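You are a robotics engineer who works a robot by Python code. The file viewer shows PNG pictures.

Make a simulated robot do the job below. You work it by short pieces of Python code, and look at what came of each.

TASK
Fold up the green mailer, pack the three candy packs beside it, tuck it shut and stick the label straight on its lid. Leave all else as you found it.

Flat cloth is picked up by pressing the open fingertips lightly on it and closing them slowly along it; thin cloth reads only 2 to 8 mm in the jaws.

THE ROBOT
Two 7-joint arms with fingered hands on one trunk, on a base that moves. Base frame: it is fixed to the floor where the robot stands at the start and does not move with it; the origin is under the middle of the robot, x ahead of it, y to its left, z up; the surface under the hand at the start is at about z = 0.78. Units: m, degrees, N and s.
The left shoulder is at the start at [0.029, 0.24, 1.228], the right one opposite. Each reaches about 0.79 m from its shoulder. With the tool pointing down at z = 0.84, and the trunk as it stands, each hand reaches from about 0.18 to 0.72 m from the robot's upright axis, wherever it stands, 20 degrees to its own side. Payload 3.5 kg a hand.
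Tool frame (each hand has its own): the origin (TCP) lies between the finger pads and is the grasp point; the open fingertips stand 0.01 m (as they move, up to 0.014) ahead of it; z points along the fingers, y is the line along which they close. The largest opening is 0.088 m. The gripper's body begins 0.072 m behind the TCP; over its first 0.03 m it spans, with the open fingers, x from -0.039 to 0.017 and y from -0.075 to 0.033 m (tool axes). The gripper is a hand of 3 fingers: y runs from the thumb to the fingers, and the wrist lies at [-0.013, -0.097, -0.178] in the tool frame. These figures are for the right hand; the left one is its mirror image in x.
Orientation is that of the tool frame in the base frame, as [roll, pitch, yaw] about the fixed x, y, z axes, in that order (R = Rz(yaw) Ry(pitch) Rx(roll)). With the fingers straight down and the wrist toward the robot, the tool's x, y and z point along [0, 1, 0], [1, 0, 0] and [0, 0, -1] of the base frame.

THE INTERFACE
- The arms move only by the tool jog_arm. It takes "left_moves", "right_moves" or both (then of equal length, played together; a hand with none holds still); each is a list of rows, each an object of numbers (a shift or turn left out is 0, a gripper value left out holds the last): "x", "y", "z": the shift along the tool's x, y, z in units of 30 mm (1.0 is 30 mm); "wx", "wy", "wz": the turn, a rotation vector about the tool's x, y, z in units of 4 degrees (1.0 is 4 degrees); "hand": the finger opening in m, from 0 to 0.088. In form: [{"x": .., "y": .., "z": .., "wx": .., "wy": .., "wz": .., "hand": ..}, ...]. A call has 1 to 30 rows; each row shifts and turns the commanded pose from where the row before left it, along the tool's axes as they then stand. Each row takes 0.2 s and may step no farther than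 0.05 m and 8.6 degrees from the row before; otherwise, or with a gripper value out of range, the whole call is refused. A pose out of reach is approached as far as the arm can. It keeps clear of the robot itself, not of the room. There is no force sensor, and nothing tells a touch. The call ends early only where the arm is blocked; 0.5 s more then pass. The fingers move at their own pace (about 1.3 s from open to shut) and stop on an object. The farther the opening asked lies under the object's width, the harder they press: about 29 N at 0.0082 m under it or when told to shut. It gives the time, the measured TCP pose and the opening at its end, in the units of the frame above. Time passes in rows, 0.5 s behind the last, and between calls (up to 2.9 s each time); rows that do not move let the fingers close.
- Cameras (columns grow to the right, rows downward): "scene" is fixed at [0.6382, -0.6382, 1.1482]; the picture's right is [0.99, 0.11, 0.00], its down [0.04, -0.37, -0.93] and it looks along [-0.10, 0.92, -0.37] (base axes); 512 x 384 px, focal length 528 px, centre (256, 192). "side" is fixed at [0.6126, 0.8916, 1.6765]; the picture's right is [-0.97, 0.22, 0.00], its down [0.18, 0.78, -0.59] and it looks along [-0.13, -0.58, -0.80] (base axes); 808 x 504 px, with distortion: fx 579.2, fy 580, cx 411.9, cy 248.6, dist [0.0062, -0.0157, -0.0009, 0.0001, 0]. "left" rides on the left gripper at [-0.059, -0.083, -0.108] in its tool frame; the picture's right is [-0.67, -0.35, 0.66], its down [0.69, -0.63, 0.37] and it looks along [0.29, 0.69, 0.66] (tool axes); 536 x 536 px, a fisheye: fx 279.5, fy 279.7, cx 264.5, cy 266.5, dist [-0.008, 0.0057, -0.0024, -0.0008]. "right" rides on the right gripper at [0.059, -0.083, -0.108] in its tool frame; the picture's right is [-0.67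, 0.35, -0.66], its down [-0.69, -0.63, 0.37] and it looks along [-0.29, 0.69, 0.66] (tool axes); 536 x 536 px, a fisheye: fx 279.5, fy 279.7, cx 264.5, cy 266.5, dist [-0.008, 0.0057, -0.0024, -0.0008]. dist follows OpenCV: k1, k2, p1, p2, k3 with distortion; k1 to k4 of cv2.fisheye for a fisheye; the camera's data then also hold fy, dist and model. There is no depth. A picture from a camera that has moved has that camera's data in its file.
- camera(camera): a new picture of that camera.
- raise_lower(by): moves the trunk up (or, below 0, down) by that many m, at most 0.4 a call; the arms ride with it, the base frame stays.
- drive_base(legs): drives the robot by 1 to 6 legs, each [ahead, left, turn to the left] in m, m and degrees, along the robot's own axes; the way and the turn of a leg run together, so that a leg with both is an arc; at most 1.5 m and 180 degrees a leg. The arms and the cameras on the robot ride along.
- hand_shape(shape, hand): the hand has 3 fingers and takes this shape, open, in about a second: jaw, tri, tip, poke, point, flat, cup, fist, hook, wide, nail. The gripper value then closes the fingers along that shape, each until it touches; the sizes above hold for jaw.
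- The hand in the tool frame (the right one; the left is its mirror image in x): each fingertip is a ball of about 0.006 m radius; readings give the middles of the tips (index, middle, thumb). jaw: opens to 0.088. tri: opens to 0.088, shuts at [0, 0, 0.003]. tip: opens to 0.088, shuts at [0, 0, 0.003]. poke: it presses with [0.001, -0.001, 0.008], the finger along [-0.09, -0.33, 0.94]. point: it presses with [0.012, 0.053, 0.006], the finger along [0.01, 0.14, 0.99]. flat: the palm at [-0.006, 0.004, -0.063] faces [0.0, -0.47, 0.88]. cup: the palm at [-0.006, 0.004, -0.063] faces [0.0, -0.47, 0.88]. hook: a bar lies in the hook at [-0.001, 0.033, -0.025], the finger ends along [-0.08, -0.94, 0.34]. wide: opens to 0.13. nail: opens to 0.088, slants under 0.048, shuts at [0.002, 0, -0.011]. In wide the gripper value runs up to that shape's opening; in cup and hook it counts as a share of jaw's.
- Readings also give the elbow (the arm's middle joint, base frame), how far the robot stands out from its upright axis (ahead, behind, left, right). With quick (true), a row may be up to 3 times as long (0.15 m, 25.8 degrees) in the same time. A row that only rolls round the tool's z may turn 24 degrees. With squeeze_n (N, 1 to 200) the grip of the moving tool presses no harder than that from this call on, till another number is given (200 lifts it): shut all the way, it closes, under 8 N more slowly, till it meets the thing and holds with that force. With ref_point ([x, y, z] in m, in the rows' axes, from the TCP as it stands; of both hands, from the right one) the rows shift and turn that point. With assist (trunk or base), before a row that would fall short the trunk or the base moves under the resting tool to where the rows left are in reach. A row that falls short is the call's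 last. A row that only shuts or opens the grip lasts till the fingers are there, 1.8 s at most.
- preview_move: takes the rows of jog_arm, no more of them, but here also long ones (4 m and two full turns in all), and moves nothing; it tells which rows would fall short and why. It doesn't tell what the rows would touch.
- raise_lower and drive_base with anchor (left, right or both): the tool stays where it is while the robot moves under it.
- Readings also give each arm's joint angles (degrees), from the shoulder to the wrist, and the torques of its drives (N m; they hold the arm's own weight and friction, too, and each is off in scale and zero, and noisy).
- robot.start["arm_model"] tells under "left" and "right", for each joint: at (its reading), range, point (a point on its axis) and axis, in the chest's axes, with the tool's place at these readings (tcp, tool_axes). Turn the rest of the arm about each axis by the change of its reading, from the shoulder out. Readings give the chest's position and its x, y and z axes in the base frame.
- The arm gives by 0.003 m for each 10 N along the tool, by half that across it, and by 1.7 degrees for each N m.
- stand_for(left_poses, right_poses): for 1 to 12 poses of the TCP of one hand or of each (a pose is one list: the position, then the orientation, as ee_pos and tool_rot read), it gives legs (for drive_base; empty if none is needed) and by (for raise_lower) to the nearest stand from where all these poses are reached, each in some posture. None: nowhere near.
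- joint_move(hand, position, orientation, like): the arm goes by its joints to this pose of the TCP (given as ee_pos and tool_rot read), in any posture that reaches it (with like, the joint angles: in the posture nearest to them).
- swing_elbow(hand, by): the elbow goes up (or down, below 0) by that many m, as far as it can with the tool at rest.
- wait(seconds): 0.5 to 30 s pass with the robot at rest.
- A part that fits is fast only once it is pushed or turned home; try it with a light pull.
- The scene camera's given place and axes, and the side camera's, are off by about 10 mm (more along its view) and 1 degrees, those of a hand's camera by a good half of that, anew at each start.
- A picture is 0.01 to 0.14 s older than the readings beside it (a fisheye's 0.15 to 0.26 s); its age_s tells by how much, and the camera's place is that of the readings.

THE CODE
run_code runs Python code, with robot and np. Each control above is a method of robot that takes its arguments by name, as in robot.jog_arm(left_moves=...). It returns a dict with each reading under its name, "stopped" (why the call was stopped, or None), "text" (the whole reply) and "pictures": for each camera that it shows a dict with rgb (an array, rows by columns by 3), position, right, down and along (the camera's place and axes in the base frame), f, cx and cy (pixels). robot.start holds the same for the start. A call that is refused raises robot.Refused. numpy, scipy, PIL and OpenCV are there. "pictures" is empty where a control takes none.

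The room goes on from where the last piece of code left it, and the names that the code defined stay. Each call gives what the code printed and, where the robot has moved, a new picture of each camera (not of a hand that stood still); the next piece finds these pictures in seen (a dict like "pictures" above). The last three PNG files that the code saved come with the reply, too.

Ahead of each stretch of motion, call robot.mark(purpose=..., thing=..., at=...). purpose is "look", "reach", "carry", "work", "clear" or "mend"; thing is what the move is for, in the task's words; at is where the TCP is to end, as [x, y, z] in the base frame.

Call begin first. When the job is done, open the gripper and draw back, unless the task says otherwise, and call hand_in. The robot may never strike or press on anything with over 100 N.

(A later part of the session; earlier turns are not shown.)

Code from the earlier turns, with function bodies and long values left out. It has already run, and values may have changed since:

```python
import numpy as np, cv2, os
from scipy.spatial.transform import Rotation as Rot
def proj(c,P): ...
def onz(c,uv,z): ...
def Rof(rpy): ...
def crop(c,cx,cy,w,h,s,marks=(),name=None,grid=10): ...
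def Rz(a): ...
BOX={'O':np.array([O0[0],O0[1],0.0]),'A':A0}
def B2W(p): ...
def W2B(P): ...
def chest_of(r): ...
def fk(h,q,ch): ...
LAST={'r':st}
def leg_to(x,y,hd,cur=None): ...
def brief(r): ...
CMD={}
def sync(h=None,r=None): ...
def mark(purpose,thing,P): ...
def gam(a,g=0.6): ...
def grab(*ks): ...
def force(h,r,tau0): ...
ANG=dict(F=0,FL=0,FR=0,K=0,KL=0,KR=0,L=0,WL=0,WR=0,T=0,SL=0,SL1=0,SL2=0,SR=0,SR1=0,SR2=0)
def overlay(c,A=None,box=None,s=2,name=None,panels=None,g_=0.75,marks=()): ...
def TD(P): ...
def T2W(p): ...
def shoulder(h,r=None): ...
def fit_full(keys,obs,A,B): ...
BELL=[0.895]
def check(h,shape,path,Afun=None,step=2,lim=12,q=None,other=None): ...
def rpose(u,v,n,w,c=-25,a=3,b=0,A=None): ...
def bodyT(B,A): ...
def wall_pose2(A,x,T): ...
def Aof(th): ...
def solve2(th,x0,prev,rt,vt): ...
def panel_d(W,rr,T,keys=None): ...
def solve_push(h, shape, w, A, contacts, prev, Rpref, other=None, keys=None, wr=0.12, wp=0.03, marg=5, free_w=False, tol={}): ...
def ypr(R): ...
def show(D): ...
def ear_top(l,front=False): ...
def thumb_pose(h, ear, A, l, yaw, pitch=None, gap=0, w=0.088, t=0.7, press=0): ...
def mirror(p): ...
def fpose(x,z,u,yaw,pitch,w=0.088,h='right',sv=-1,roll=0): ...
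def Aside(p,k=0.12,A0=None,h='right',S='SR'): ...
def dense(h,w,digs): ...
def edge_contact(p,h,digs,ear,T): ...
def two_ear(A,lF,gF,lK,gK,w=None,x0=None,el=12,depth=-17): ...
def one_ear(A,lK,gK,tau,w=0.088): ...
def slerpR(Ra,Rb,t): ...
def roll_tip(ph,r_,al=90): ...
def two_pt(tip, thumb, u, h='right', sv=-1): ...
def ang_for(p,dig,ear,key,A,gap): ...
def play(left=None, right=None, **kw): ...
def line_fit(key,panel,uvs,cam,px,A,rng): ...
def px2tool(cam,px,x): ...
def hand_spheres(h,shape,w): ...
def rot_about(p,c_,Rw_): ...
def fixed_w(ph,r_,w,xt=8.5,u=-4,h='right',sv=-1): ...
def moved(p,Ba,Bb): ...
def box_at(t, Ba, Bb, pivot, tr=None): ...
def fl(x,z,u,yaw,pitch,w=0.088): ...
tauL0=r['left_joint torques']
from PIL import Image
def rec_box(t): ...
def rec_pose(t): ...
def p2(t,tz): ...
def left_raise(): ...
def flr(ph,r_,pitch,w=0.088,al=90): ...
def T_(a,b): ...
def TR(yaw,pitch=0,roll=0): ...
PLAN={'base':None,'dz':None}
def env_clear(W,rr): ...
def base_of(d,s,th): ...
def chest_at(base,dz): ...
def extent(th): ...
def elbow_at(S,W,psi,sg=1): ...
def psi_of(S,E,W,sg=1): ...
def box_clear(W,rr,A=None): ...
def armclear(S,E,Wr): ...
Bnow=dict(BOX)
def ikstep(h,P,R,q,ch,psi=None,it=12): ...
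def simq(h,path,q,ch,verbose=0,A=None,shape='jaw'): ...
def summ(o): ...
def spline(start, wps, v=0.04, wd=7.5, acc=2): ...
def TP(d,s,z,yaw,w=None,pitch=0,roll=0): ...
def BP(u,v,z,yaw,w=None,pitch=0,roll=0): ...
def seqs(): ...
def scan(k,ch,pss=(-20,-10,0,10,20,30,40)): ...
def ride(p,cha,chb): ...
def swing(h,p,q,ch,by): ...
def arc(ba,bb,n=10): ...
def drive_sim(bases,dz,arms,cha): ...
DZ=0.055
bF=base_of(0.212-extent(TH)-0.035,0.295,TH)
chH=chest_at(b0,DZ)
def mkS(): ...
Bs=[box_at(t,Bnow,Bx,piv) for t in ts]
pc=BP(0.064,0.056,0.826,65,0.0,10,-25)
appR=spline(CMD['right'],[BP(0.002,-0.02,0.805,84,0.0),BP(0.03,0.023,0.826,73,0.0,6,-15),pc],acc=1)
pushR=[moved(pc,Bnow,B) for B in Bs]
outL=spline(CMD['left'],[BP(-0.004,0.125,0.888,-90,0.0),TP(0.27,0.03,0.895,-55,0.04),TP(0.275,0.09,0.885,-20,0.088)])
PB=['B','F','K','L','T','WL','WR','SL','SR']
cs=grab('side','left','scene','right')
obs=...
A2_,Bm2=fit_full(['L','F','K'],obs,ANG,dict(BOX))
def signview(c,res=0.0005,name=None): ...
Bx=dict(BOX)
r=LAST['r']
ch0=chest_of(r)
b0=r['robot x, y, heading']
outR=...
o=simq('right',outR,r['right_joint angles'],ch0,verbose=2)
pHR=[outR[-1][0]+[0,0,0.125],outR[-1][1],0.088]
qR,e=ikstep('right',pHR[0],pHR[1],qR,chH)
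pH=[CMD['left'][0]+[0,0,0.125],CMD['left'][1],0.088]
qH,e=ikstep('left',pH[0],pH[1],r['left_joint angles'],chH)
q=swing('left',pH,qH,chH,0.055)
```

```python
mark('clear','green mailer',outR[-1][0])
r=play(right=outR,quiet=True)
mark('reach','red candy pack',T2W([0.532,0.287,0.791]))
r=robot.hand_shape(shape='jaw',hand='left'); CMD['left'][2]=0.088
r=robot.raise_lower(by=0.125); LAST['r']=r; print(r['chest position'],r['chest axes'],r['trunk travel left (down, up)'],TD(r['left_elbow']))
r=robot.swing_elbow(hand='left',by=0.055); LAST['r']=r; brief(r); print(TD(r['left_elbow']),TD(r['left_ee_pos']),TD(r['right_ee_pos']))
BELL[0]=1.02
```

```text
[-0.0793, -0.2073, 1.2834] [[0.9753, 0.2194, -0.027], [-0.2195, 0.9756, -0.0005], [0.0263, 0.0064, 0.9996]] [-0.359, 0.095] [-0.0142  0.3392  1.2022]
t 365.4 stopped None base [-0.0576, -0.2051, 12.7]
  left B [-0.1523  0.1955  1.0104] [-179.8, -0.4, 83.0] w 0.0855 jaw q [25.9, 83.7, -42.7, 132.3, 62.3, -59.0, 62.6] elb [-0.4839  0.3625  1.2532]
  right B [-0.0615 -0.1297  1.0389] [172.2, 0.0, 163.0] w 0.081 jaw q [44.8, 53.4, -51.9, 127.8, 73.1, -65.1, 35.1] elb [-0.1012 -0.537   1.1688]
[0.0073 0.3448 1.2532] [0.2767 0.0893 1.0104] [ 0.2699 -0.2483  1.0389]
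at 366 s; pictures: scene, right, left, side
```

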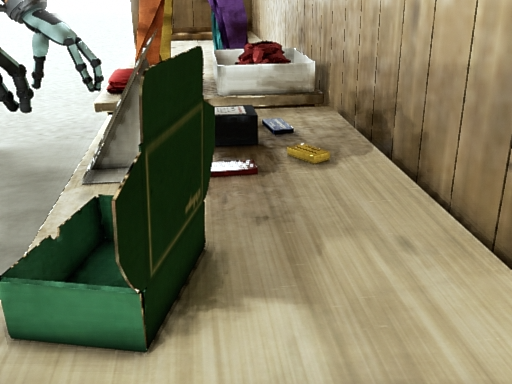

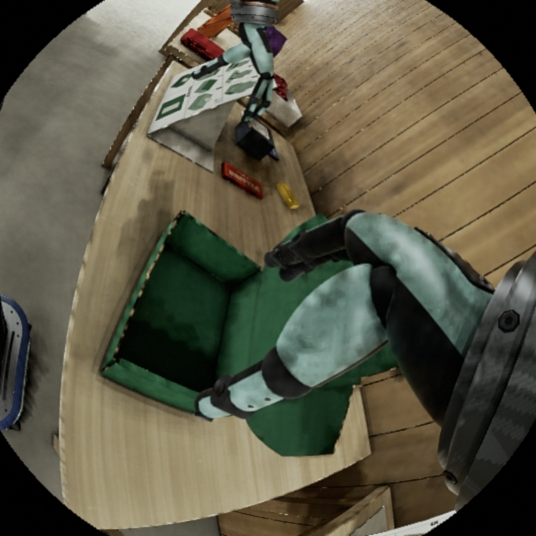

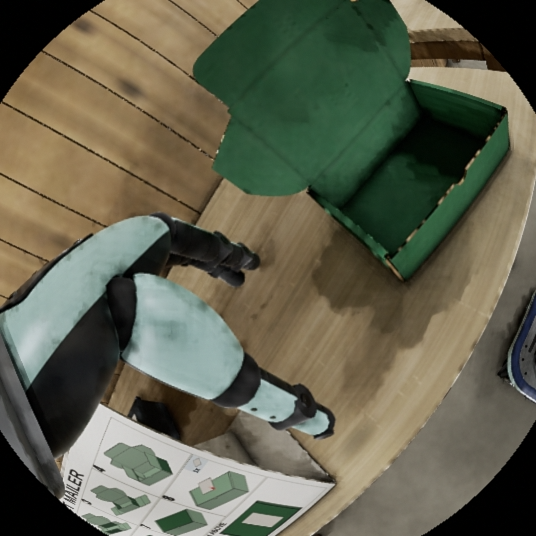

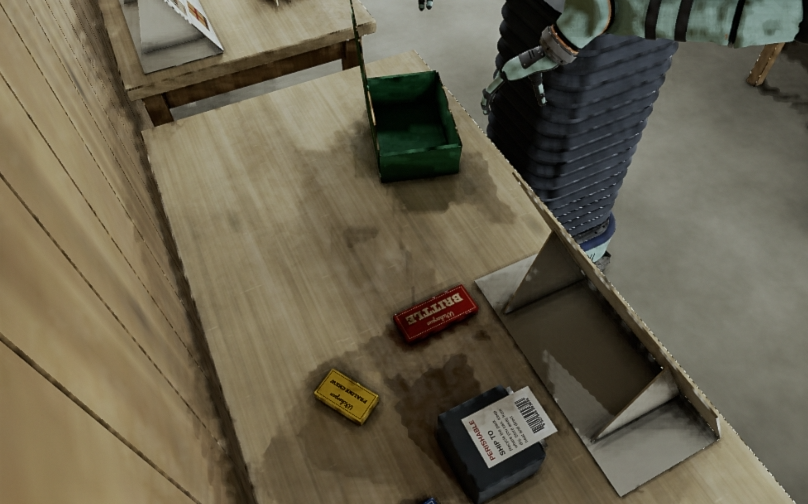

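```python
sync(); cs=grab('left','right')
im=signview(cs['left'],res=0.00035,name='/tmp/a.png')
print(force('left',r,tauL0))
```

```text
[ -0.7402  -5.1452 -13.8085]
at 368 s; pictures: a.png
```

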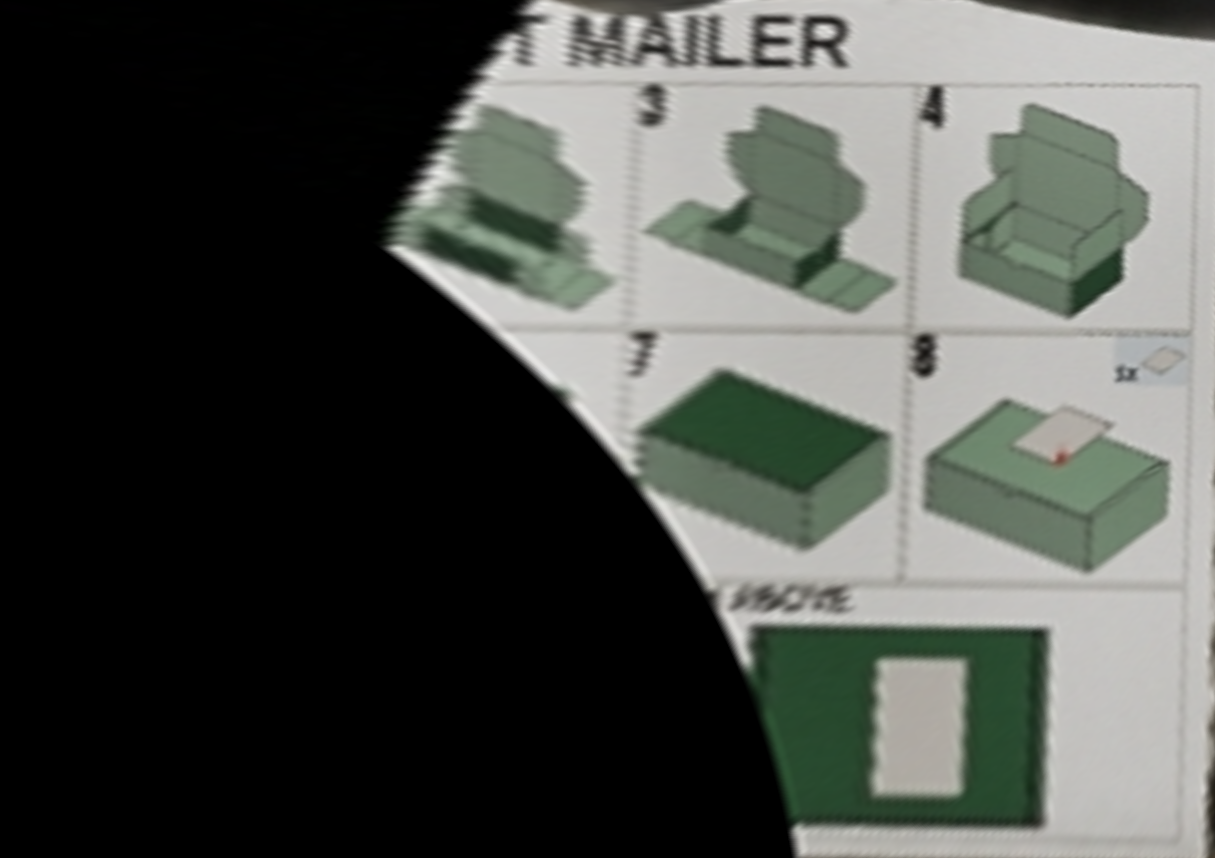

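```python
def chest_at(base,dz):
    tilt=np.interp(dz,[-0.07,0,0.055,0.15],[7.48,3.58,1.55,0]); ah=np.interp(dz,[-0.07,0,0.055,0.15],[0.009,-0.010,-0.0217,-0.03])
    Rb=Rz(base[2]); return np.array([base[0],base[1],1.2287+dz])+Rb@np.array([ah,0,0]),Rb@Rot.from_euler('y',tilt,degrees=True).as_matrix()
mark('reach','red candy pack',T2W([0.532,0.287,0.791]))
r=robot.drive_base(legs=[leg_to(*bF)]); LAST['r']=r; sync(); brief(r)
bb=r['robot x, y, heading']; print(TD([bb[0],bb[1],0]),bb[2]-13,TD(r['left_elbow']),TD(r['left_ee_pos']),TD(shoulder('left')),r['stands out'])
cs=grab('side','left','scene','right')
overlay(cs['left'],ANG,name='/tmp/o3.png',panels=PB); overlay(cs['right'],ANG,name='/tmp/o2.png',panels=PB)
```

```text
t 372.4 stopped None base [-0.0731, 0.2828, -63.6]
  left B [-0.0536  0.1181  1.0115] [-179.5, -0.2, 6.8] w 0.0855 jaw q [26.2, 83.8, -42.8, 132.0, 63.3, -59.1, 62.1] elb [0.0286 0.4814 1.2523]
  right B [-0.3499 -0.0471  1.0372] [172.2, 0.0, 86.9] w 0.081 jaw q [44.9, 53.4, -51.9, 127.8, 73.2, -65.1, 35.1] elb [-0.7511 -0.1124  1.1724]
[-0.0076  0.292   0.    ] -76.6 [0.5324 0.3109 1.2523] [ 0.349  -0.0132  1.0115] [0.2315 0.3199 1.2851] [0.445, 0.255, 0.594, 0.511]
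at 374 s; pictures: scene, right, left, side, o3.png, o2.png
```

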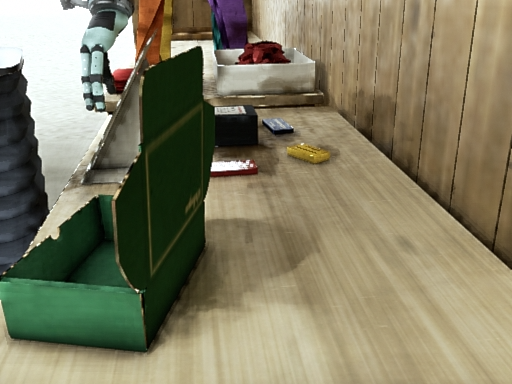

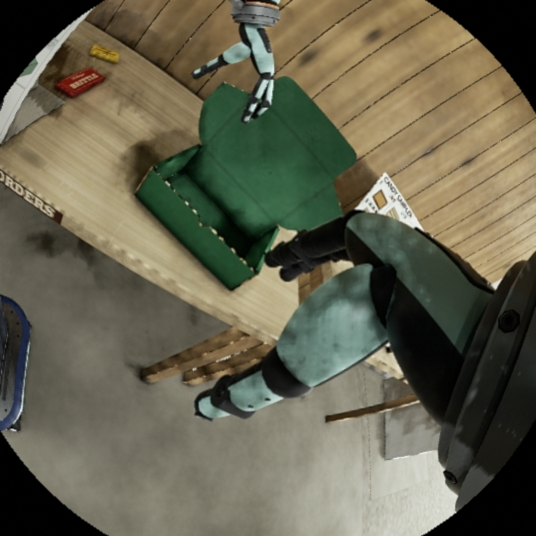

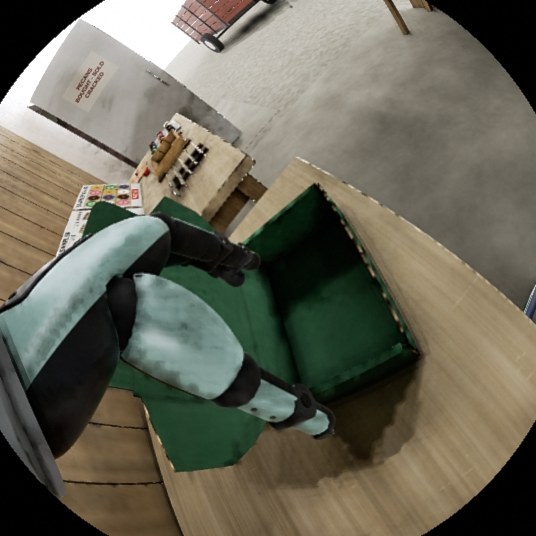

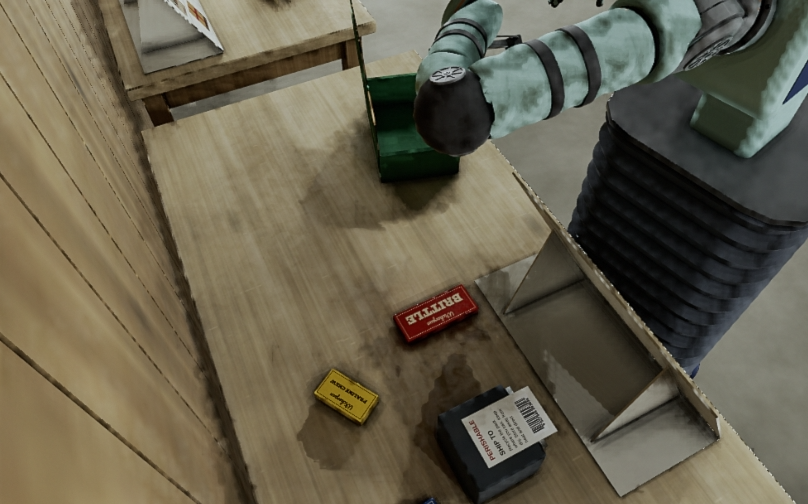

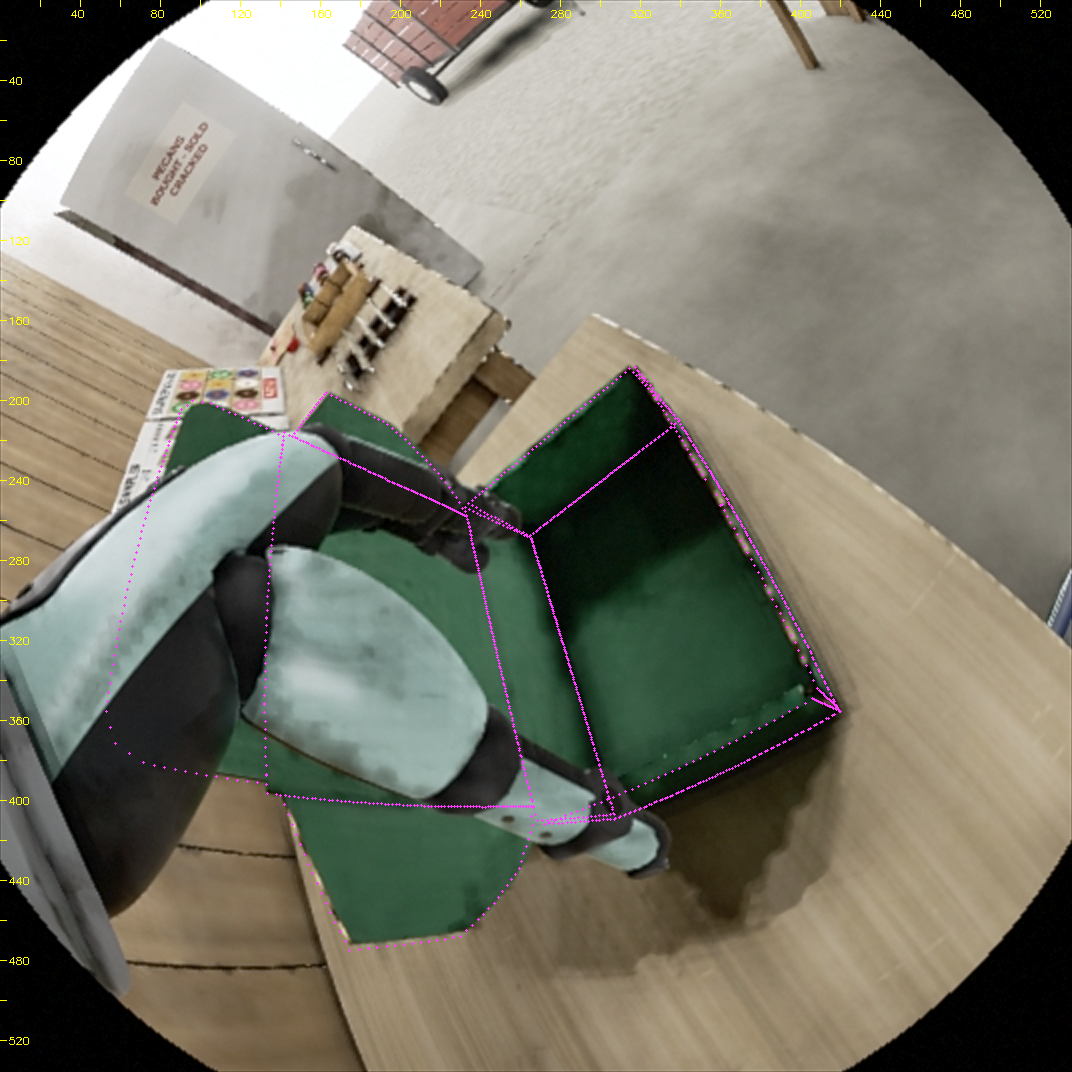

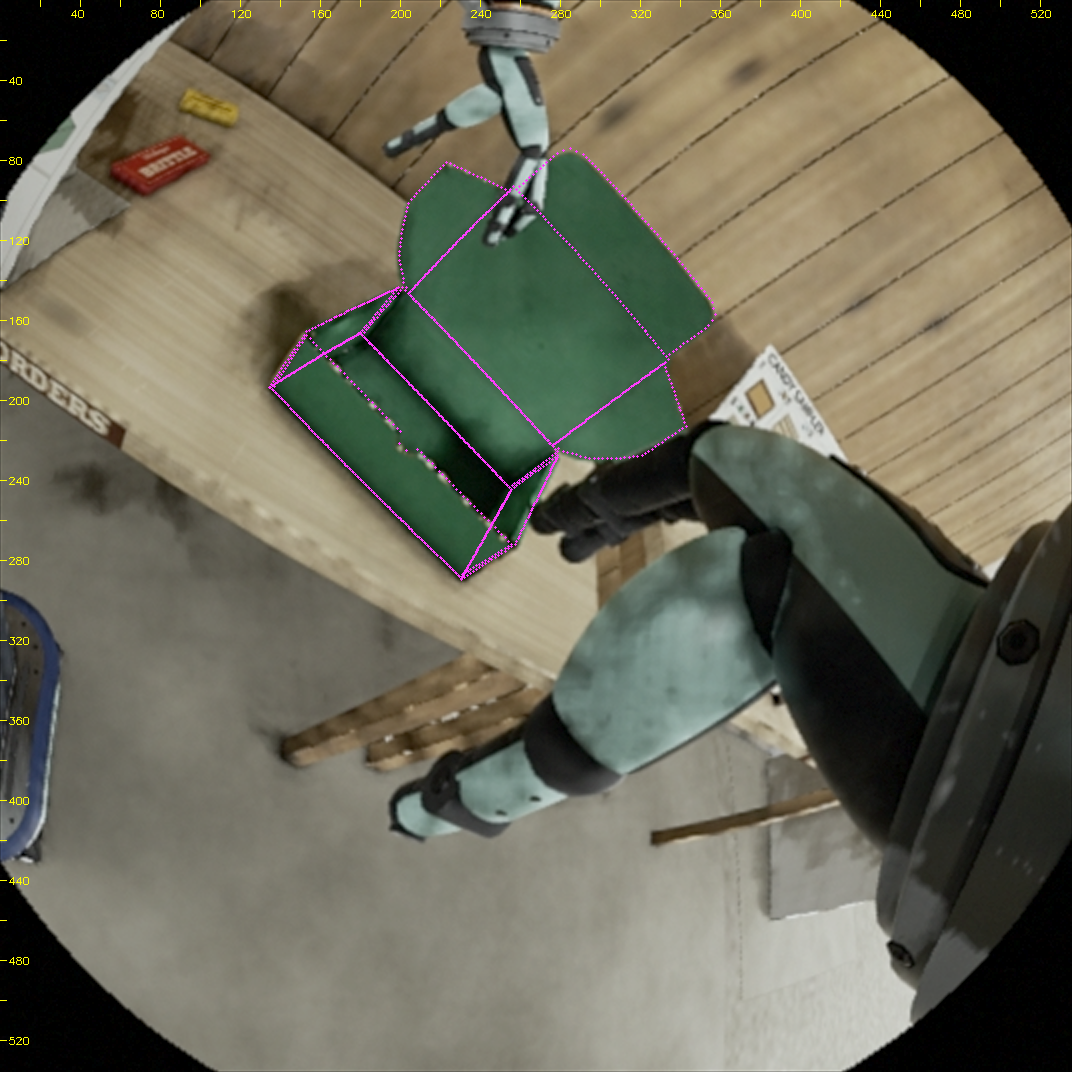

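```python
chF=chest_of(r); q=r['left_joint angles']
RR=-12
toR=spline(CMD['left'],[TP(0.45,0.07,0.96,-92,0.088),TP(0.535,0.20,0.91,-89,0.086,roll=RR*.7),TP(0.53,0.285,0.86,-89,0.086,roll=RR)])
dn=spline(toR[-1],[TP(0.53,0.287,0.791,-89,0.086,roll=RR)])
Rbox=spline(dn[-1][:2]+[0.057],[TP(0.535,0.28,0.85,-89,roll=RR),TP(0.50,0.14,0.90,-94,roll=RR*.7),BP(-0.005,0.06,0.915,-90),BP(0,-0.06,0.87,-90),BP(0,-0.06,0.794,-90)])
o=simq('left',toR+dn,q,chF,verbose=1)
play(left=toR+dn+Rbox,preview=True);
```

```text
0 [ 0.361 -0.006  1.006] [24, 86, -42, 131, 62, -55, 61] e=0 psi=7 asign=149 abox=173 hsign=170 hdisp=473 hbox=111 htab=216 dq=4
1 [0.385 0.011 0.994] [18, 90, -41, 130, 59, -47, 58] e=0 psi=13 asign=142 abox=171 hsign=150 hdisp=448 hbox=91 htab=205 dq=8
2 [0.413 0.033 0.98 ] [11, 96, -40, 128, 53, -37, 57] e=0 psi=21 asign=128 abox=177 hsign=120 hdisp=415 hbox=69 htab=190 dq=10
3 [0.439 0.058 0.966] [3, 100, -39, 126, 46, -27, 59] e=0 psi=30 asign=112 abox=180 hsign=90 hdisp=382 hbox=50 htab=177 dq=10
4 [0.463 0.085 0.953] [-6, 104, -37, 123, 35, -16, 64] e=0 psi=38 asign=101 abox=187 hsign=63 hdisp=349 hbox=38 htab=164 dq=11
5 [0.488 0.115 0.942] [-25, 105, -24, 118, 17, -5, 76] e=0 psi=45 asign=103 abox=203 hsign=45 hdisp=315 hbox=54 htab=152 dq=19
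6 [0.511 0.147 0.931] [-46, 102, -6, 112, 8, 4, 78] e=0 psi=48 asign=116 abox=227 hsign=47 hdisp=280 hbox=87 htab=141 dq=21
7 [0.528 0.179 0.919] [-52, 99, -3, 107, 5, 12, 74] e=0 psi=50 asign=132 abox=255 hsign=65 hdisp=246 hbox=123 htab=129 dq=8
8 [0.537 0.212 0.904] [-54, 95, -4, 102, 2, 19, 70] e=0 psi=51 asign=142 abox=283 hsign=79 hdisp=211 hbox=158 htab=114 dq=7
9 [0.538 0.245 0.885] [-54, 90, -7, 99, -1, 24, 66] e=0 psi=52 asign=139 abox=311 hsign=87 hdisp=174 hbox=192 htab=95 dq=5
10 [0.533 0.272 0.868] [-53, 86, -9, 96, -3, 27, 63] e=0 psi=53 asign=131 abox=334 hsign=92 hdisp=146 hbox=220 htab=78 dq=4
11 [0.53  0.285 0.86 ] [-53, 84, -10, 95, -5, 29, 62] e=0 psi=54 asign=126 abox=345 hsign=93 hdisp=132 hbox=233 htab=69 dq=2
12 [0.53  0.285 0.849] [-49, 83, -13, 93, -6, 29, 62] e=0 psi=53 asign=122 abox=344 hsign=99 hdisp=124 hbox=235 htab=58 dq=3
13 [0.53  0.286 0.826] [-43, 80, -19, 89, -8, 30, 62] e=0 psi=52 asign=114 abox=343 hsign=95 hdisp=109 hbox=241 htab=35 dq=6
14 [0.53  0.287 0.802] [-38, 76, -24, 84, -11, 31, 62] e=0 psi=50 asign=105 abox=344 hsign=89 hdisp=98 hbox=249 htab=11 dq=5
15 [0.53  0.287 0.791] [-36, 75, -25, 82, -12, 31, 61] e=0 psi=50 asign=100 abox=344 hsign=86 hdisp=90 hbox=254 htab=0 dq=2
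35 rows; every row is in reach
left fingertips at the last pose, as now bent (base frame): [[0.377, -0.163, 0.791], [0.392, -0.165, 0.79], [0.389, -0.065, 0.792]]
at 377 s; pictures: scene, side
```

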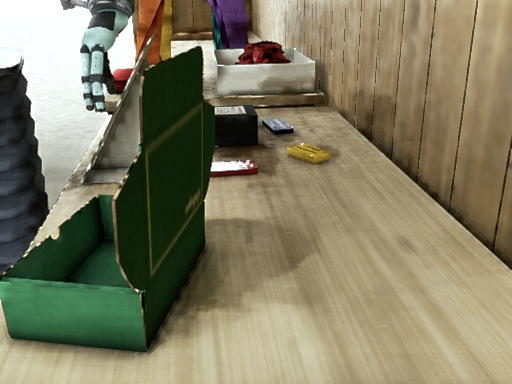

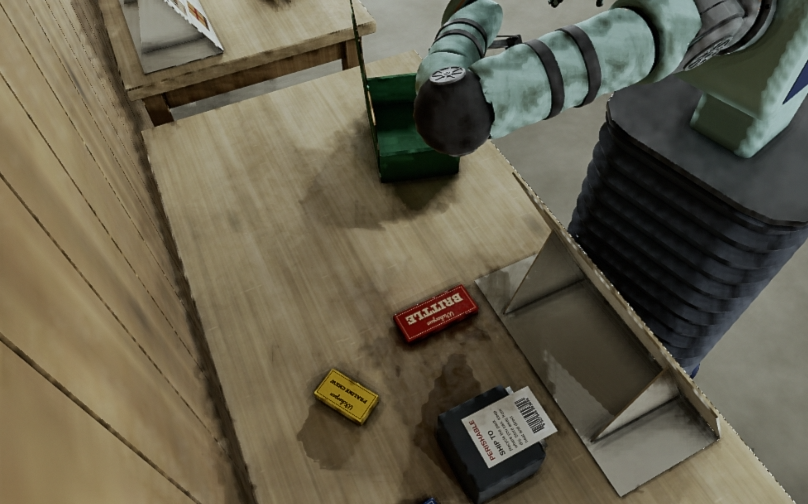

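```python
toR=spline(CMD['left'],[TP(0.45,0.07,0.96,-92,0.088),TP(0.535,0.20,0.915,-89,0.088,roll=RR*.7),TP(0.53,0.285,0.868,-89,0.088,roll=RR)])
mark('reach','red candy pack',T2W([0.53,0.287,0.791]))
r=play(left=toR)
def state(h='left'):
    r=LAST['r']; q=r[h+'_joint angles']; ch=chest_of(r); p=[np.array(r[h+'_ee_pos']),Rof(r[h+'_tool_rot']),CMD[h][2]]
    simq(h,[p],q,ch,verbose=1); print('elbow',np.round(TD(r[h+'_elbow']),3))
state()
cs=grab('side','left','scene')
def rect(c,s_,L,Wd,a,z): 
    e=np.array([np.cos(np.radians(a)),np.sin(np.radians(a))]); n=np.array([-e[1],e[0]])
    return [T2W([*(np.array([c,s_])+i*L/2*e+j*Wd/2*n),z]) for i,j in ((1,1),(1,-1),(-1,-1),(-1,1))]
Image.fromarray(gam(crop(cs['left'],330,350,300,300,3.5,marks=rect(0.529,0.287,0.139,0.057,1,0.795)),0.8)).save('/tmp/a.png')
```

```text
t 380.9 stopped None base [-0.0732, 0.2827, -63.6]
  left B [0.0343 0.458  0.8665] [179.9, 12.0, 13.8] w 0.0855 jaw q [-56.8, 82.6, -4.5, 95.9, -11.1, 28.8, 67.2] elb [-0.0725  0.6493  1.2869]
  right B [-0.3477 -0.0473  1.0381] [172.2, 0.0, 86.8] w 0.081 jaw q [44.9, 53.3, -51.9, 127.7, 73.2, -65.0, 34.9] elb [-0.7519 -0.1093  1.1711]
  err left [ 0.5  2.1 -1.5] [-0.1 -0.   0.2] tipsB [[0.0439, 0.4098, 0.8652], [0.0575, 0.413, 0.8614], [0.0185, 0.5064, 0.8644]]
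0 [0.531 0.287 0.866] [-56, 83, -5, 96, -11, 29, 68] e=0 psi=51 asign=128 abox=348 hsign=92 hdisp=130 hbox=234 htab=76 dq=1
elbow [0.484 0.501 1.287]
at 383 s; pictures: scene, left, side, a.png
```

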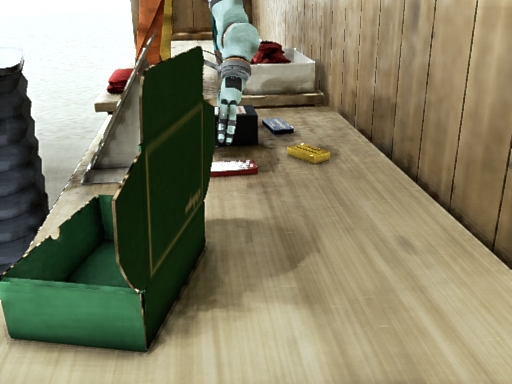

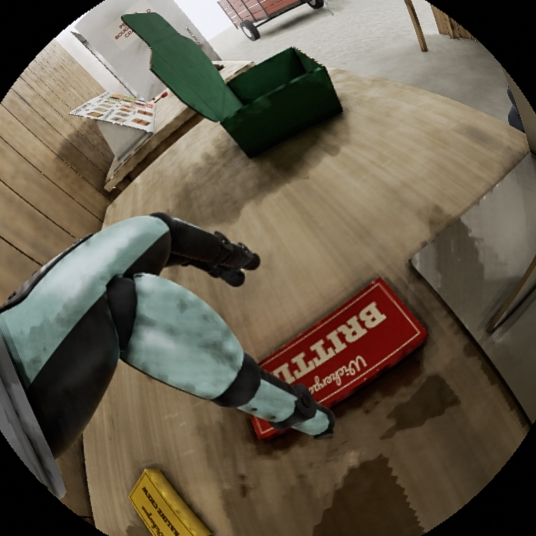

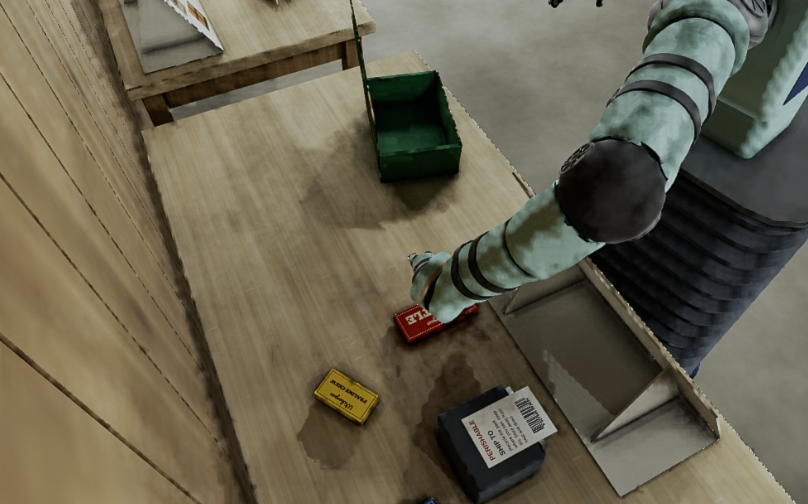

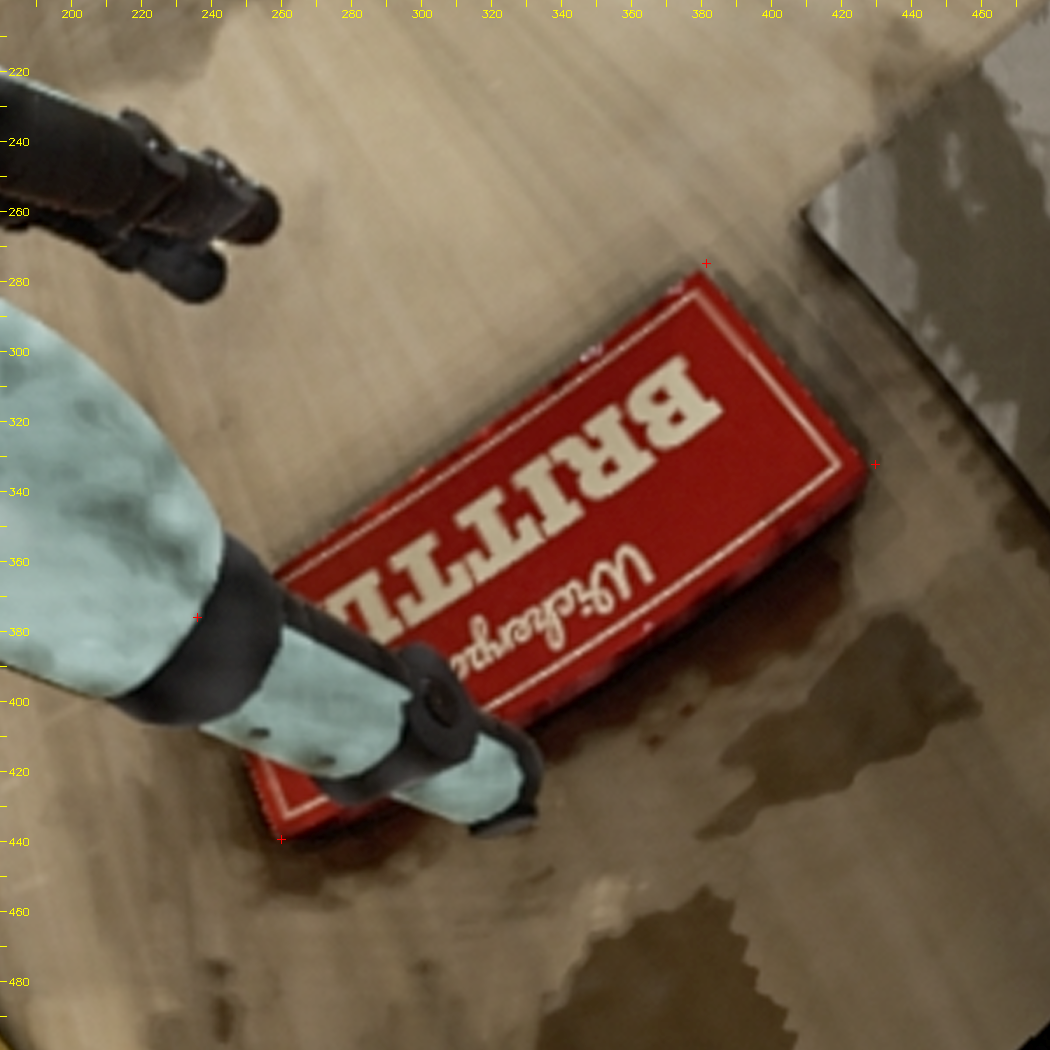

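```python
q=r['left_joint angles']
c3=[onz(cs['left'],p,0.7955) for p in [(380,277),(427,332),(261,438)]]; print(np.round(TD(c3),4)); cen=TD((c3[0]+c3[2])/2); print(cen)
dn=spline(CMD['left'],[TP(0.529,0.286,0.825,-89,0.084,roll=-6),TP(0.529,0.286,0.7925,-89,0.08,roll=-2)],v=0.028)
Rbox=spline(dn[-1][:2]+[0.057],[TP(0.535,0.28,0.84,-89,roll=-3),TP(0.515,0.15,0.895,-94,roll=-5),BP(-0.01,0.08,0.915,-90,roll=-2),BP(-0.002,-0.05,0.885,-90,roll=-2),BP(0,-0.06,0.84,-90,roll=-2)])
o=simq('left',dn+Rbox,q,chF,verbose=1)
```

```text
[[0.462  0.2582 0.7955]
 [0.4604 0.3132 0.7955]
 [0.5964 0.3161 0.7955]]
[0.5292 0.2872 0.7955]
0 [0.53  0.285 0.86 ] [-54, 82, -7, 95, -12, 27, 67] e=0 psi=50 asign=121 abox=344 hsign=92 hdisp=132 hbox=233 htab=69 dq=2
1 [0.529 0.286 0.842] [-51, 79, -9, 95, -13, 24, 66] e=0 psi=48 asign=110 abox=342 hsign=90 hdisp=120 hbox=237 htab=51 dq=3
2 [0.529 0.286 0.819] [-47, 75, -13, 93, -14, 20, 65] e=0 psi=46 asign=96 abox=340 hsign=77 hdisp=108 hbox=243 htab=29 dq=4
3 [0.529 0.286 0.801] [-44, 72, -15, 91, -16, 17, 64] e=0 psi=44 asign=84 abox=338 hsign=68 hdisp=99 hbox=249 htab=12 dq=3
4 [0.529 0.286 0.793] [-43, 71, -16, 90, -16, 16, 63] e=0 psi=43 asign=78 abox=338 hsign=64 hdisp=96 hbox=253 htab=3 dq=1
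5 [0.531 0.285 0.81 ] [-46, 73, -13, 93, -15, 16, 64] e=0 psi=45 asign=87 abox=337 hsign=71 hdisp=104 hbox=250 htab=20 dq=3
6 [0.535 0.28  0.839] [-52, 78, -8, 97, -13, 16, 66] e=0 psi=46 asign=102 abox=335 hsign=82 hdisp=124 hbox=238 htab=50 dq=6
7 [0.534 0.259 0.862] [-53, 83, -6, 101, -11, 15, 69] e=0 psi=47 asign=114 abox=316 hsign=86 hdisp=155 hbox=213 htab=72 dq=5
8 [0.528 0.218 0.879] [-49, 89, -8, 104, -8, 12, 74] e=0 psi=47 asign=118 abox=278 hsign=75 hdisp=199 hbox=169 htab=89 dq=6
9 [0.52  0.172 0.891] [-35, 95, -19, 106, -7, 9, 80] e=0 psi=46 asign=117 abox=236 hsign=65 hdisp=244 hbox=121 htab=101 dq=14
10 [0.51  0.133 0.898] [-13, 98, -39, 107, -9, 6, 88] e=0 psi=46 asign=114 abox=200 hsign=61 hdisp=279 hbox=80 htab=108 dq=22
11 [0.491 0.098 0.903] [16, 99, -67, 110, -14, 2, 97] e=0 psi=45 asign=110 abox=167 hsign=66 hdisp=312 hbox=44 htab=113 dq=29
12 [0.466 0.065 0.907] [47, 96, -97, 112, -13, -3, 101] e=0 psi=46 asign=110 abox=138 hsign=80 hdisp=343 hbox=29 htab=118 dq=30
13 [0.437 0.033 0.911] [64, 91, -112, 113, -6, -8, 100] e=0 psi=45 asign=118 abox=115 hsign=105 hdisp=375 hbox=43 htab=121 dq=17
14 [ 0.411 -0.     0.913] [73, 85, -119, 112, 0, -12, 100] e=0 psi=44 asign=135 abox=101 hsign=136 hdisp=408 hbox=48 htab=124 dq=9
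15 [ 0.39  -0.035  0.915] [78, 78, -122, 109, 4, -13, 100] e=0 psi=44 asign=161 abox=89 hsign=165 hdisp=443 hbox=54 htab=125 dq=7
16 [ 0.377 -0.073  0.915] [82, 71, -124, 104, 8, -11, 100] e=0 psi=45 asign=188 abox=63 hsign=201 hdisp=478 hbox=48 htab=125 dq=7
17 [ 0.366 -0.118  0.91 ] [84, 62, -126, 95, 11, -8, 101] e=0 psi=47 asign=215 abox=42 hsign=244 hdisp=519 hbox=39 htab=121 dq=9
18 [ 0.356 -0.162  0.9  ] [85, 53, -127, 84, 13, -3, 102] e=0 psi=49 asign=213 abox=37 hsign=285 hdisp=556 hbox=34 htab=111 dq=11
19 [ 0.35  -0.189  0.886] [83, 47, -127, 75, 14, 1, 102] e=0 psi=51 asign=209 abox=35 hsign=311 hdisp=577 hbox=31 htab=96 dq=9
20 [ 0.349 -0.198  0.858] [78, 43, -125, 67, 13, 3, 101] e=0 psi=50 asign=196 abox=32 hsign=319 hdisp=577 hbox=18 htab=69 dq=8
21 [ 0.349 -0.199  0.84 ] [75, 41, -124, 63, 12, 5, 100] e=0 psi=50 asign=186 abox=30 hsign=321 hdisp=573 hbox=12 htab=51 dq=5
at 383 s; pictures: none, as the robot has not moved
```

```python
def pack_pts(L,Wd,Hh,zc=0.0045):
    g=[(x,y,z) for x in np.linspace(-L/2,L/2,9) for y in (-Wd/2,0,Wd/2) for z in (zc-Hh/2,zc+Hh/2)]; return np.array(g)
def packclear(path,pk):
    out=[]
    for p in path:
        W=p[0]+pk@p[1].T; rr=np.zeros(len(W)); e=env_clear(W,rr); out.append((round(box_clear(W,rr)),round(min(e['sign'].min(),e['disp'].min()))))
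    return out
pkR=pack_pts(0.139,0.057,0.015)
Rbox=spline(dn[-1][:2]+[0.057],[TP(0.533,0.28,0.835,-89,roll=-4),TP(0.505,0.175,0.88,-95,roll=-12),BP(-0.016,0.225,0.895,-88,roll=-13),BP(-0.02,0.09,0.905,-90,roll=-4),BP(-0.006,-0.045,0.888,-90,roll=-2),BP(0.001,-0.06,0.868,-90,roll=-2)],v=0.035)
o=simq('left',dn+Rbox,q,chF); pc_=packclear(dn+Rbox,pkR)
for i,(x,p) in enumerate(zip(o,dn+Rbox)): print(i,np.round(W2B(p[0]),3),np.round(x['q']).astype(int).tolist(),' '.join(f'{k}={x[k]:.0f}' for k in ('e','psi','asign','abox','hsign','hbox','dq')),pc_[i])
```

```text
0 [0.033 0.456 0.86 ] [-54, 82, -7, 95, -12, 27, 67] e=0 psi=50 asign=121 abox=344 hsign=92 hbox=233 dq=2 (258, 61)
1 [0.033 0.456 0.842] [-51, 79, -9, 95, -13, 24, 66] e=0 psi=48 asign=110 abox=342 hsign=90 hbox=237 dq=3 (264, 55)
2 [0.033 0.457 0.819] [-47, 75, -13, 93, -14, 20, 65] e=0 psi=46 asign=96 abox=340 hsign=77 hbox=243 dq=4 (272, 38)
3 [0.033 0.457 0.801] [-44, 72, -15, 91, -16, 17, 64] e=0 psi=44 asign=84 abox=338 hsign=68 hbox=249 dq=3 (280, 26)
4 [0.033 0.457 0.792] [-43, 71, -16, 90, -16, 16, 63] e=0 psi=43 asign=78 abox=338 hsign=64 hbox=253 dq=1 (283, 25)
5 [0.035 0.456 0.807] [-45, 73, -14, 93, -15, 17, 64] e=0 psi=45 asign=86 abox=337 hsign=70 hbox=250 dq=2 (277, 30)
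6 [0.038 0.453 0.833] [-50, 77, -10, 96, -13, 17, 66] e=0 psi=46 asign=100 abox=335 hsign=81 hbox=240 dq=4 (262, 50)
7 [0.039 0.436 0.852] [-50, 82, -9, 98, -12, 19, 68] e=0 psi=48 asign=112 abox=320 hsign=87 hbox=220 dq=5 (242, 68)
8 [0.04  0.401 0.866] [-46, 87, -13, 100, -11, 19, 73] e=0 psi=48 asign=120 abox=288 hsign=81 hbox=183 dq=5 (206, 82)
9 [0.041 0.362 0.876] [-35, 92, -21, 102, -11, 18, 79] e=0 psi=47 asign=123 abox=251 hsign=73 hbox=142 dq=11 (167, 98)
10 [0.04  0.33  0.883] [-22, 94, -31, 103, -14, 18, 85] e=0 psi=46 asign=122 abox=220 hsign=66 hbox=109 dq=12 (136, 115)
11 [0.025 0.299 0.887] [-11, 95, -42, 106, -19, 15, 93] e=0 psi=44 asign=107 abox=193 hsign=51 hbox=85 dq=12 (110, 116)
12 [0.004 0.269 0.891] [5, 95, -56, 110, -26, 10, 103] e=0 psi=43 asign=92 abox=167 hsign=44 hbox=75 dq=15 (85, 115)
13 [-0.013  0.238  0.894] [24, 94, -74, 112, -34, 7, 115] e=0 psi=42 asign=90 abox=142 hsign=55 hbox=74 dq=19 (61, 127)
14 [-0.018  0.206  0.897] [45, 92, -94, 112, -40, 3, 126] e=0 psi=42 asign=99 abox=119 hsign=79 hbox=54 dq=21 (41, 151)
15 [-0.02   0.173  0.9  ] [65, 86, -115, 112, -39, -4, 132] e=0 psi=46 asign=115 abox=102 hsign=108 hbox=36 dq=21 (30, 180)
16 [-0.021  0.138  0.903] [77, 79, -126, 110, -33, -9, 134] e=0 psi=48 asign=137 abox=90 hsign=140 hbox=40 dq=11 (28, 212)
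17 [-0.021  0.103  0.905] [83, 73, -131, 107, -27, -12, 135] e=0 psi=50 asign=163 abox=85 hsign=167 hbox=43 dq=7 (32, 244)
18 [-0.019  0.069  0.905] [86, 66, -132, 103, -23, -12, 135] e=0 psi=51 asign=189 abox=64 hsign=198 hbox=43 dq=6 (36, 278)
19 [-0.015  0.032  0.902] [86, 61, -131, 96, -21, -9, 136] e=0 psi=52 asign=214 abox=48 hsign=232 hbox=44 dq=7 (33, 314)
20 [-0.012 -0.004  0.898] [86, 55, -130, 89, -21, -6, 137] e=0 psi=52 asign=216 abox=43 hsign=266 hbox=40 dq=8 (29, 349)
21 [-0.008 -0.035  0.891] [85, 50, -128, 80, -21, -2, 137] e=0 psi=51 asign=212 abox=40 hsign=295 hbox=37 dq=8 (24, 380)
22 [-0.003 -0.053  0.88 ] [82, 46, -126, 73, -22, 1, 136] e=0 psi=50 asign=205 abox=35 hsign=314 hbox=31 dq=7 (19, 399)
23 [ 0.001 -0.06   0.868] [79, 45, -123, 68, -23, 4, 135] e=0 psi=48 asign=197 abox=31 hsign=321 hbox=19 dq=5 (15, 407)
at 383 s; pictures: none, as the robot has not moved
```

```python
dn=spline(CMD['left'],[TP(0.529,0.2855,0.825,-89,0.084,roll=-6),TP(0.529,0.2855,0.7935,-89,0.078,roll=-2)],v=0.028)
g=dn[-1][:2]+[0.0]
r=play(left=dn+[g],squeeze_n=10)
print(r['left_fingertips'])
mark('carry','red candy pack',B2W([0.001,-0.06,0.795]))
Rbox=spline(CMD['left'],[TP(0.533,0.28,0.835,-89,roll=-4),TP(0.505,0.175,0.88,-95,roll=-12),BP(-0.016,0.225,0.895,-88,roll=-13),BP(-0.02,0.09,0.905,-90,roll=-4),BP(-0.006,-0.045,0.888,-90,roll=-2),BP(0.001,-0.06,0.868,-90,roll=-2)],v=0.035)
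if 0.048<r['left_gripper_width']<0.062:
    r=play(left=Rbox[:3]); print(r['left_fingertips'])
cs=grab('side','left','scene')
```

```text
t 387.4 stopped None base [-0.0732, 0.2827, -63.6]
  left B [0.0327 0.4559 0.7917] [179.8, 1.9, 13.8] w 0.0623 jaw q [-43.1, 70.9, -15.6, 90.9, -15.7, 15.9, 62.8] elb [-0.0912  0.6524  1.2165]
  right B [-0.3478 -0.0473  1.0381] [172.2, 0.0, 86.8] w 0.081 jaw q [44.9, 53.3, -51.9, 127.7, 73.2, -65.0, 34.9] elb [-0.7519 -0.1093  1.1711]
  err left [-0.  -0.2 -1.8] [-0.2  0.1  0.2] tipsB [[0.0403, 0.4147, 0.7866], [0.0517, 0.4263, 0.7868], [0.0227, 0.4868, 0.7875]]
[[-0.005, 0.0416, 0.0054], [0.0093, 0.0339, 0.0047], [-0.0001, -0.0325, 0.0041]]
at 389 s; pictures: scene, left, side
```

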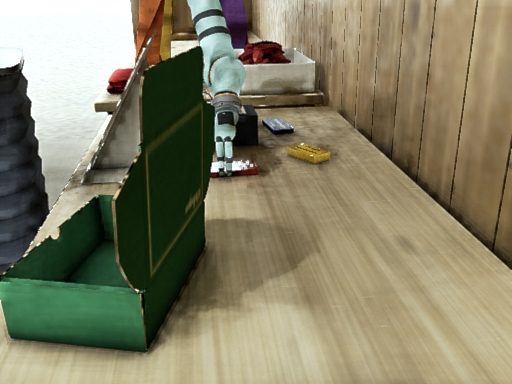

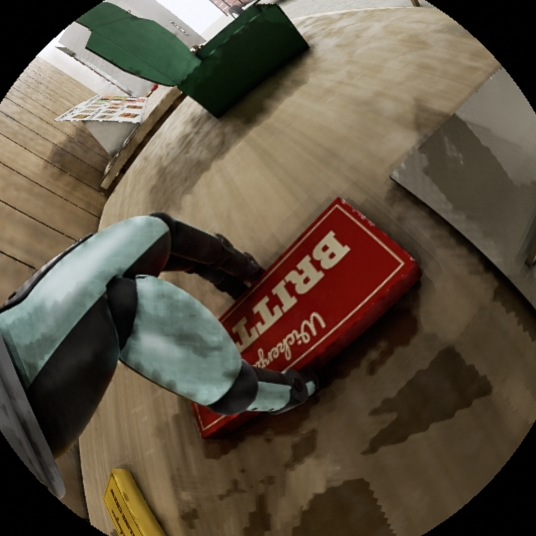

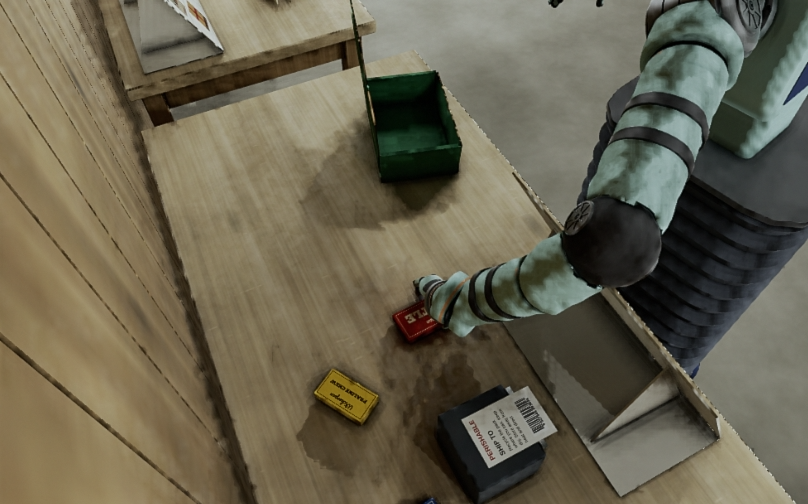

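```python
def nowtips(h):
    pv=robot.preview_move(**{h+'_moves':[{'x':0}]}); tp=np.array(pv[h+' fingertips at the last pose, as now bent (base frame)'])
    return np.round((tp-CMD[h][0])@CMD[h][1]*1000,1)
print(nowtips('left'))
cs=grab('left','scene')
Image.fromarray(gam(crop(cs['left'],290,330,240,240,4),0.6)).save('/tmp/a.png')
```

```text
[[ -3.6  35.3   6.6]
 [ 11.3  32.9   4.1]
 [  1.6 -31.4   4.4]]
at 392 s; pictures: scene, side, a.png
```

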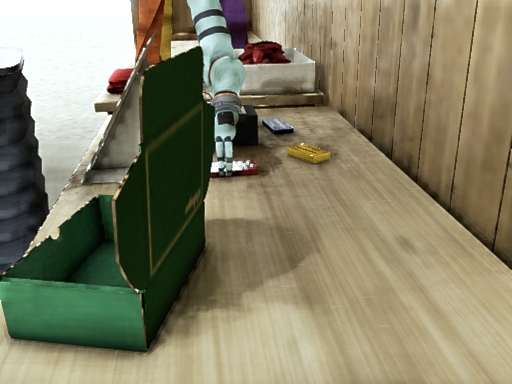

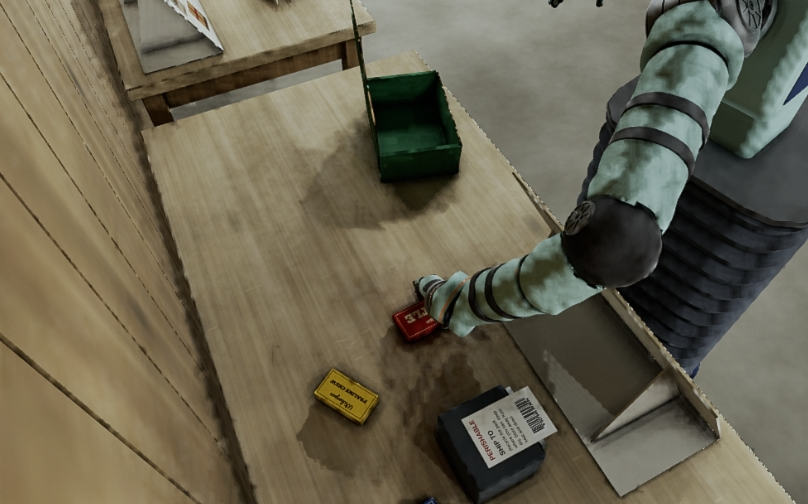

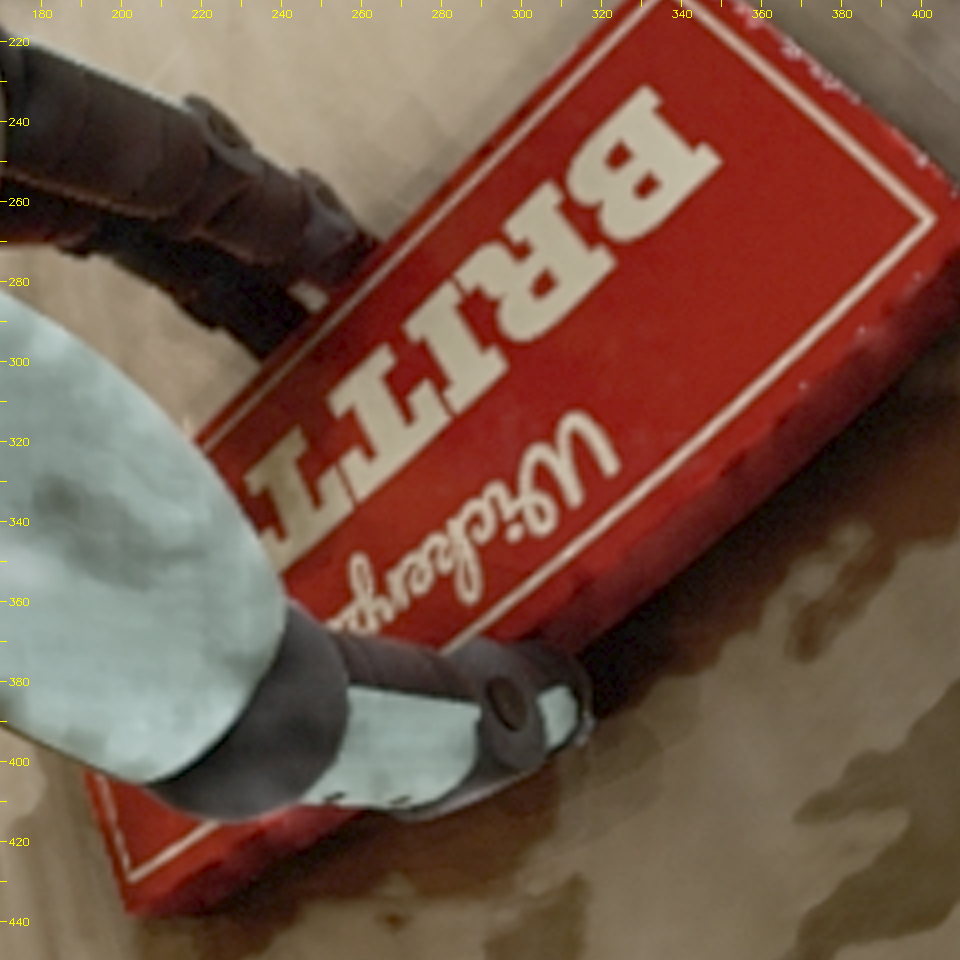

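```python
r=play(left=Rbox[:3]); print(r['left_fingertips'])
cs=grab('left','scene')
P,R,_=[np.array(r['left_ee_pos']),Rof(r['left_tool_rot']),0]
top=[P+R@np.array([x,y,-0.0035]) for x in (-0.068,0.068) for y in (-0.0275,0.0275)]
Image.fromarray(gam(crop(cs['left'],300,320,300,300,3.5,marks=top),0.7)).save('/tmp/a.png')
```

```text
t 395.2 stopped None base [-0.0732, 0.2827, -63.6]
  left B [0.038  0.4356 0.8501] [-179.8, 6.2, 12.6] w 0.058 jaw q [-50.7, 81.9, -9.1, 98.7, -10.6, 18.4, 67.6] elb [-0.0669  0.644   1.2703]
  right B [-0.3479 -0.0484  1.0388] [172.2, 0.0, 86.8] w 0.081 jaw q [44.9, 53.3, -51.9, 127.7, 73.2, -65.0, 35.0] elb [-0.7519 -0.1093  1.1711]
  err left [-0.9  0.4 -1.9] [ 0.1 -0.  -0.2] tipsB [[0.0438, 0.399, 0.8457], [0.056, 0.4056, 0.8443], [0.0284, 0.4652, 0.847]]
[[-0.0043, 0.0368, 0.0048], [0.0093, 0.0339, 0.0047], [-0.0006, -0.0311, 0.0033]]
at 396 s; pictures: scene, left, side, a.png
```

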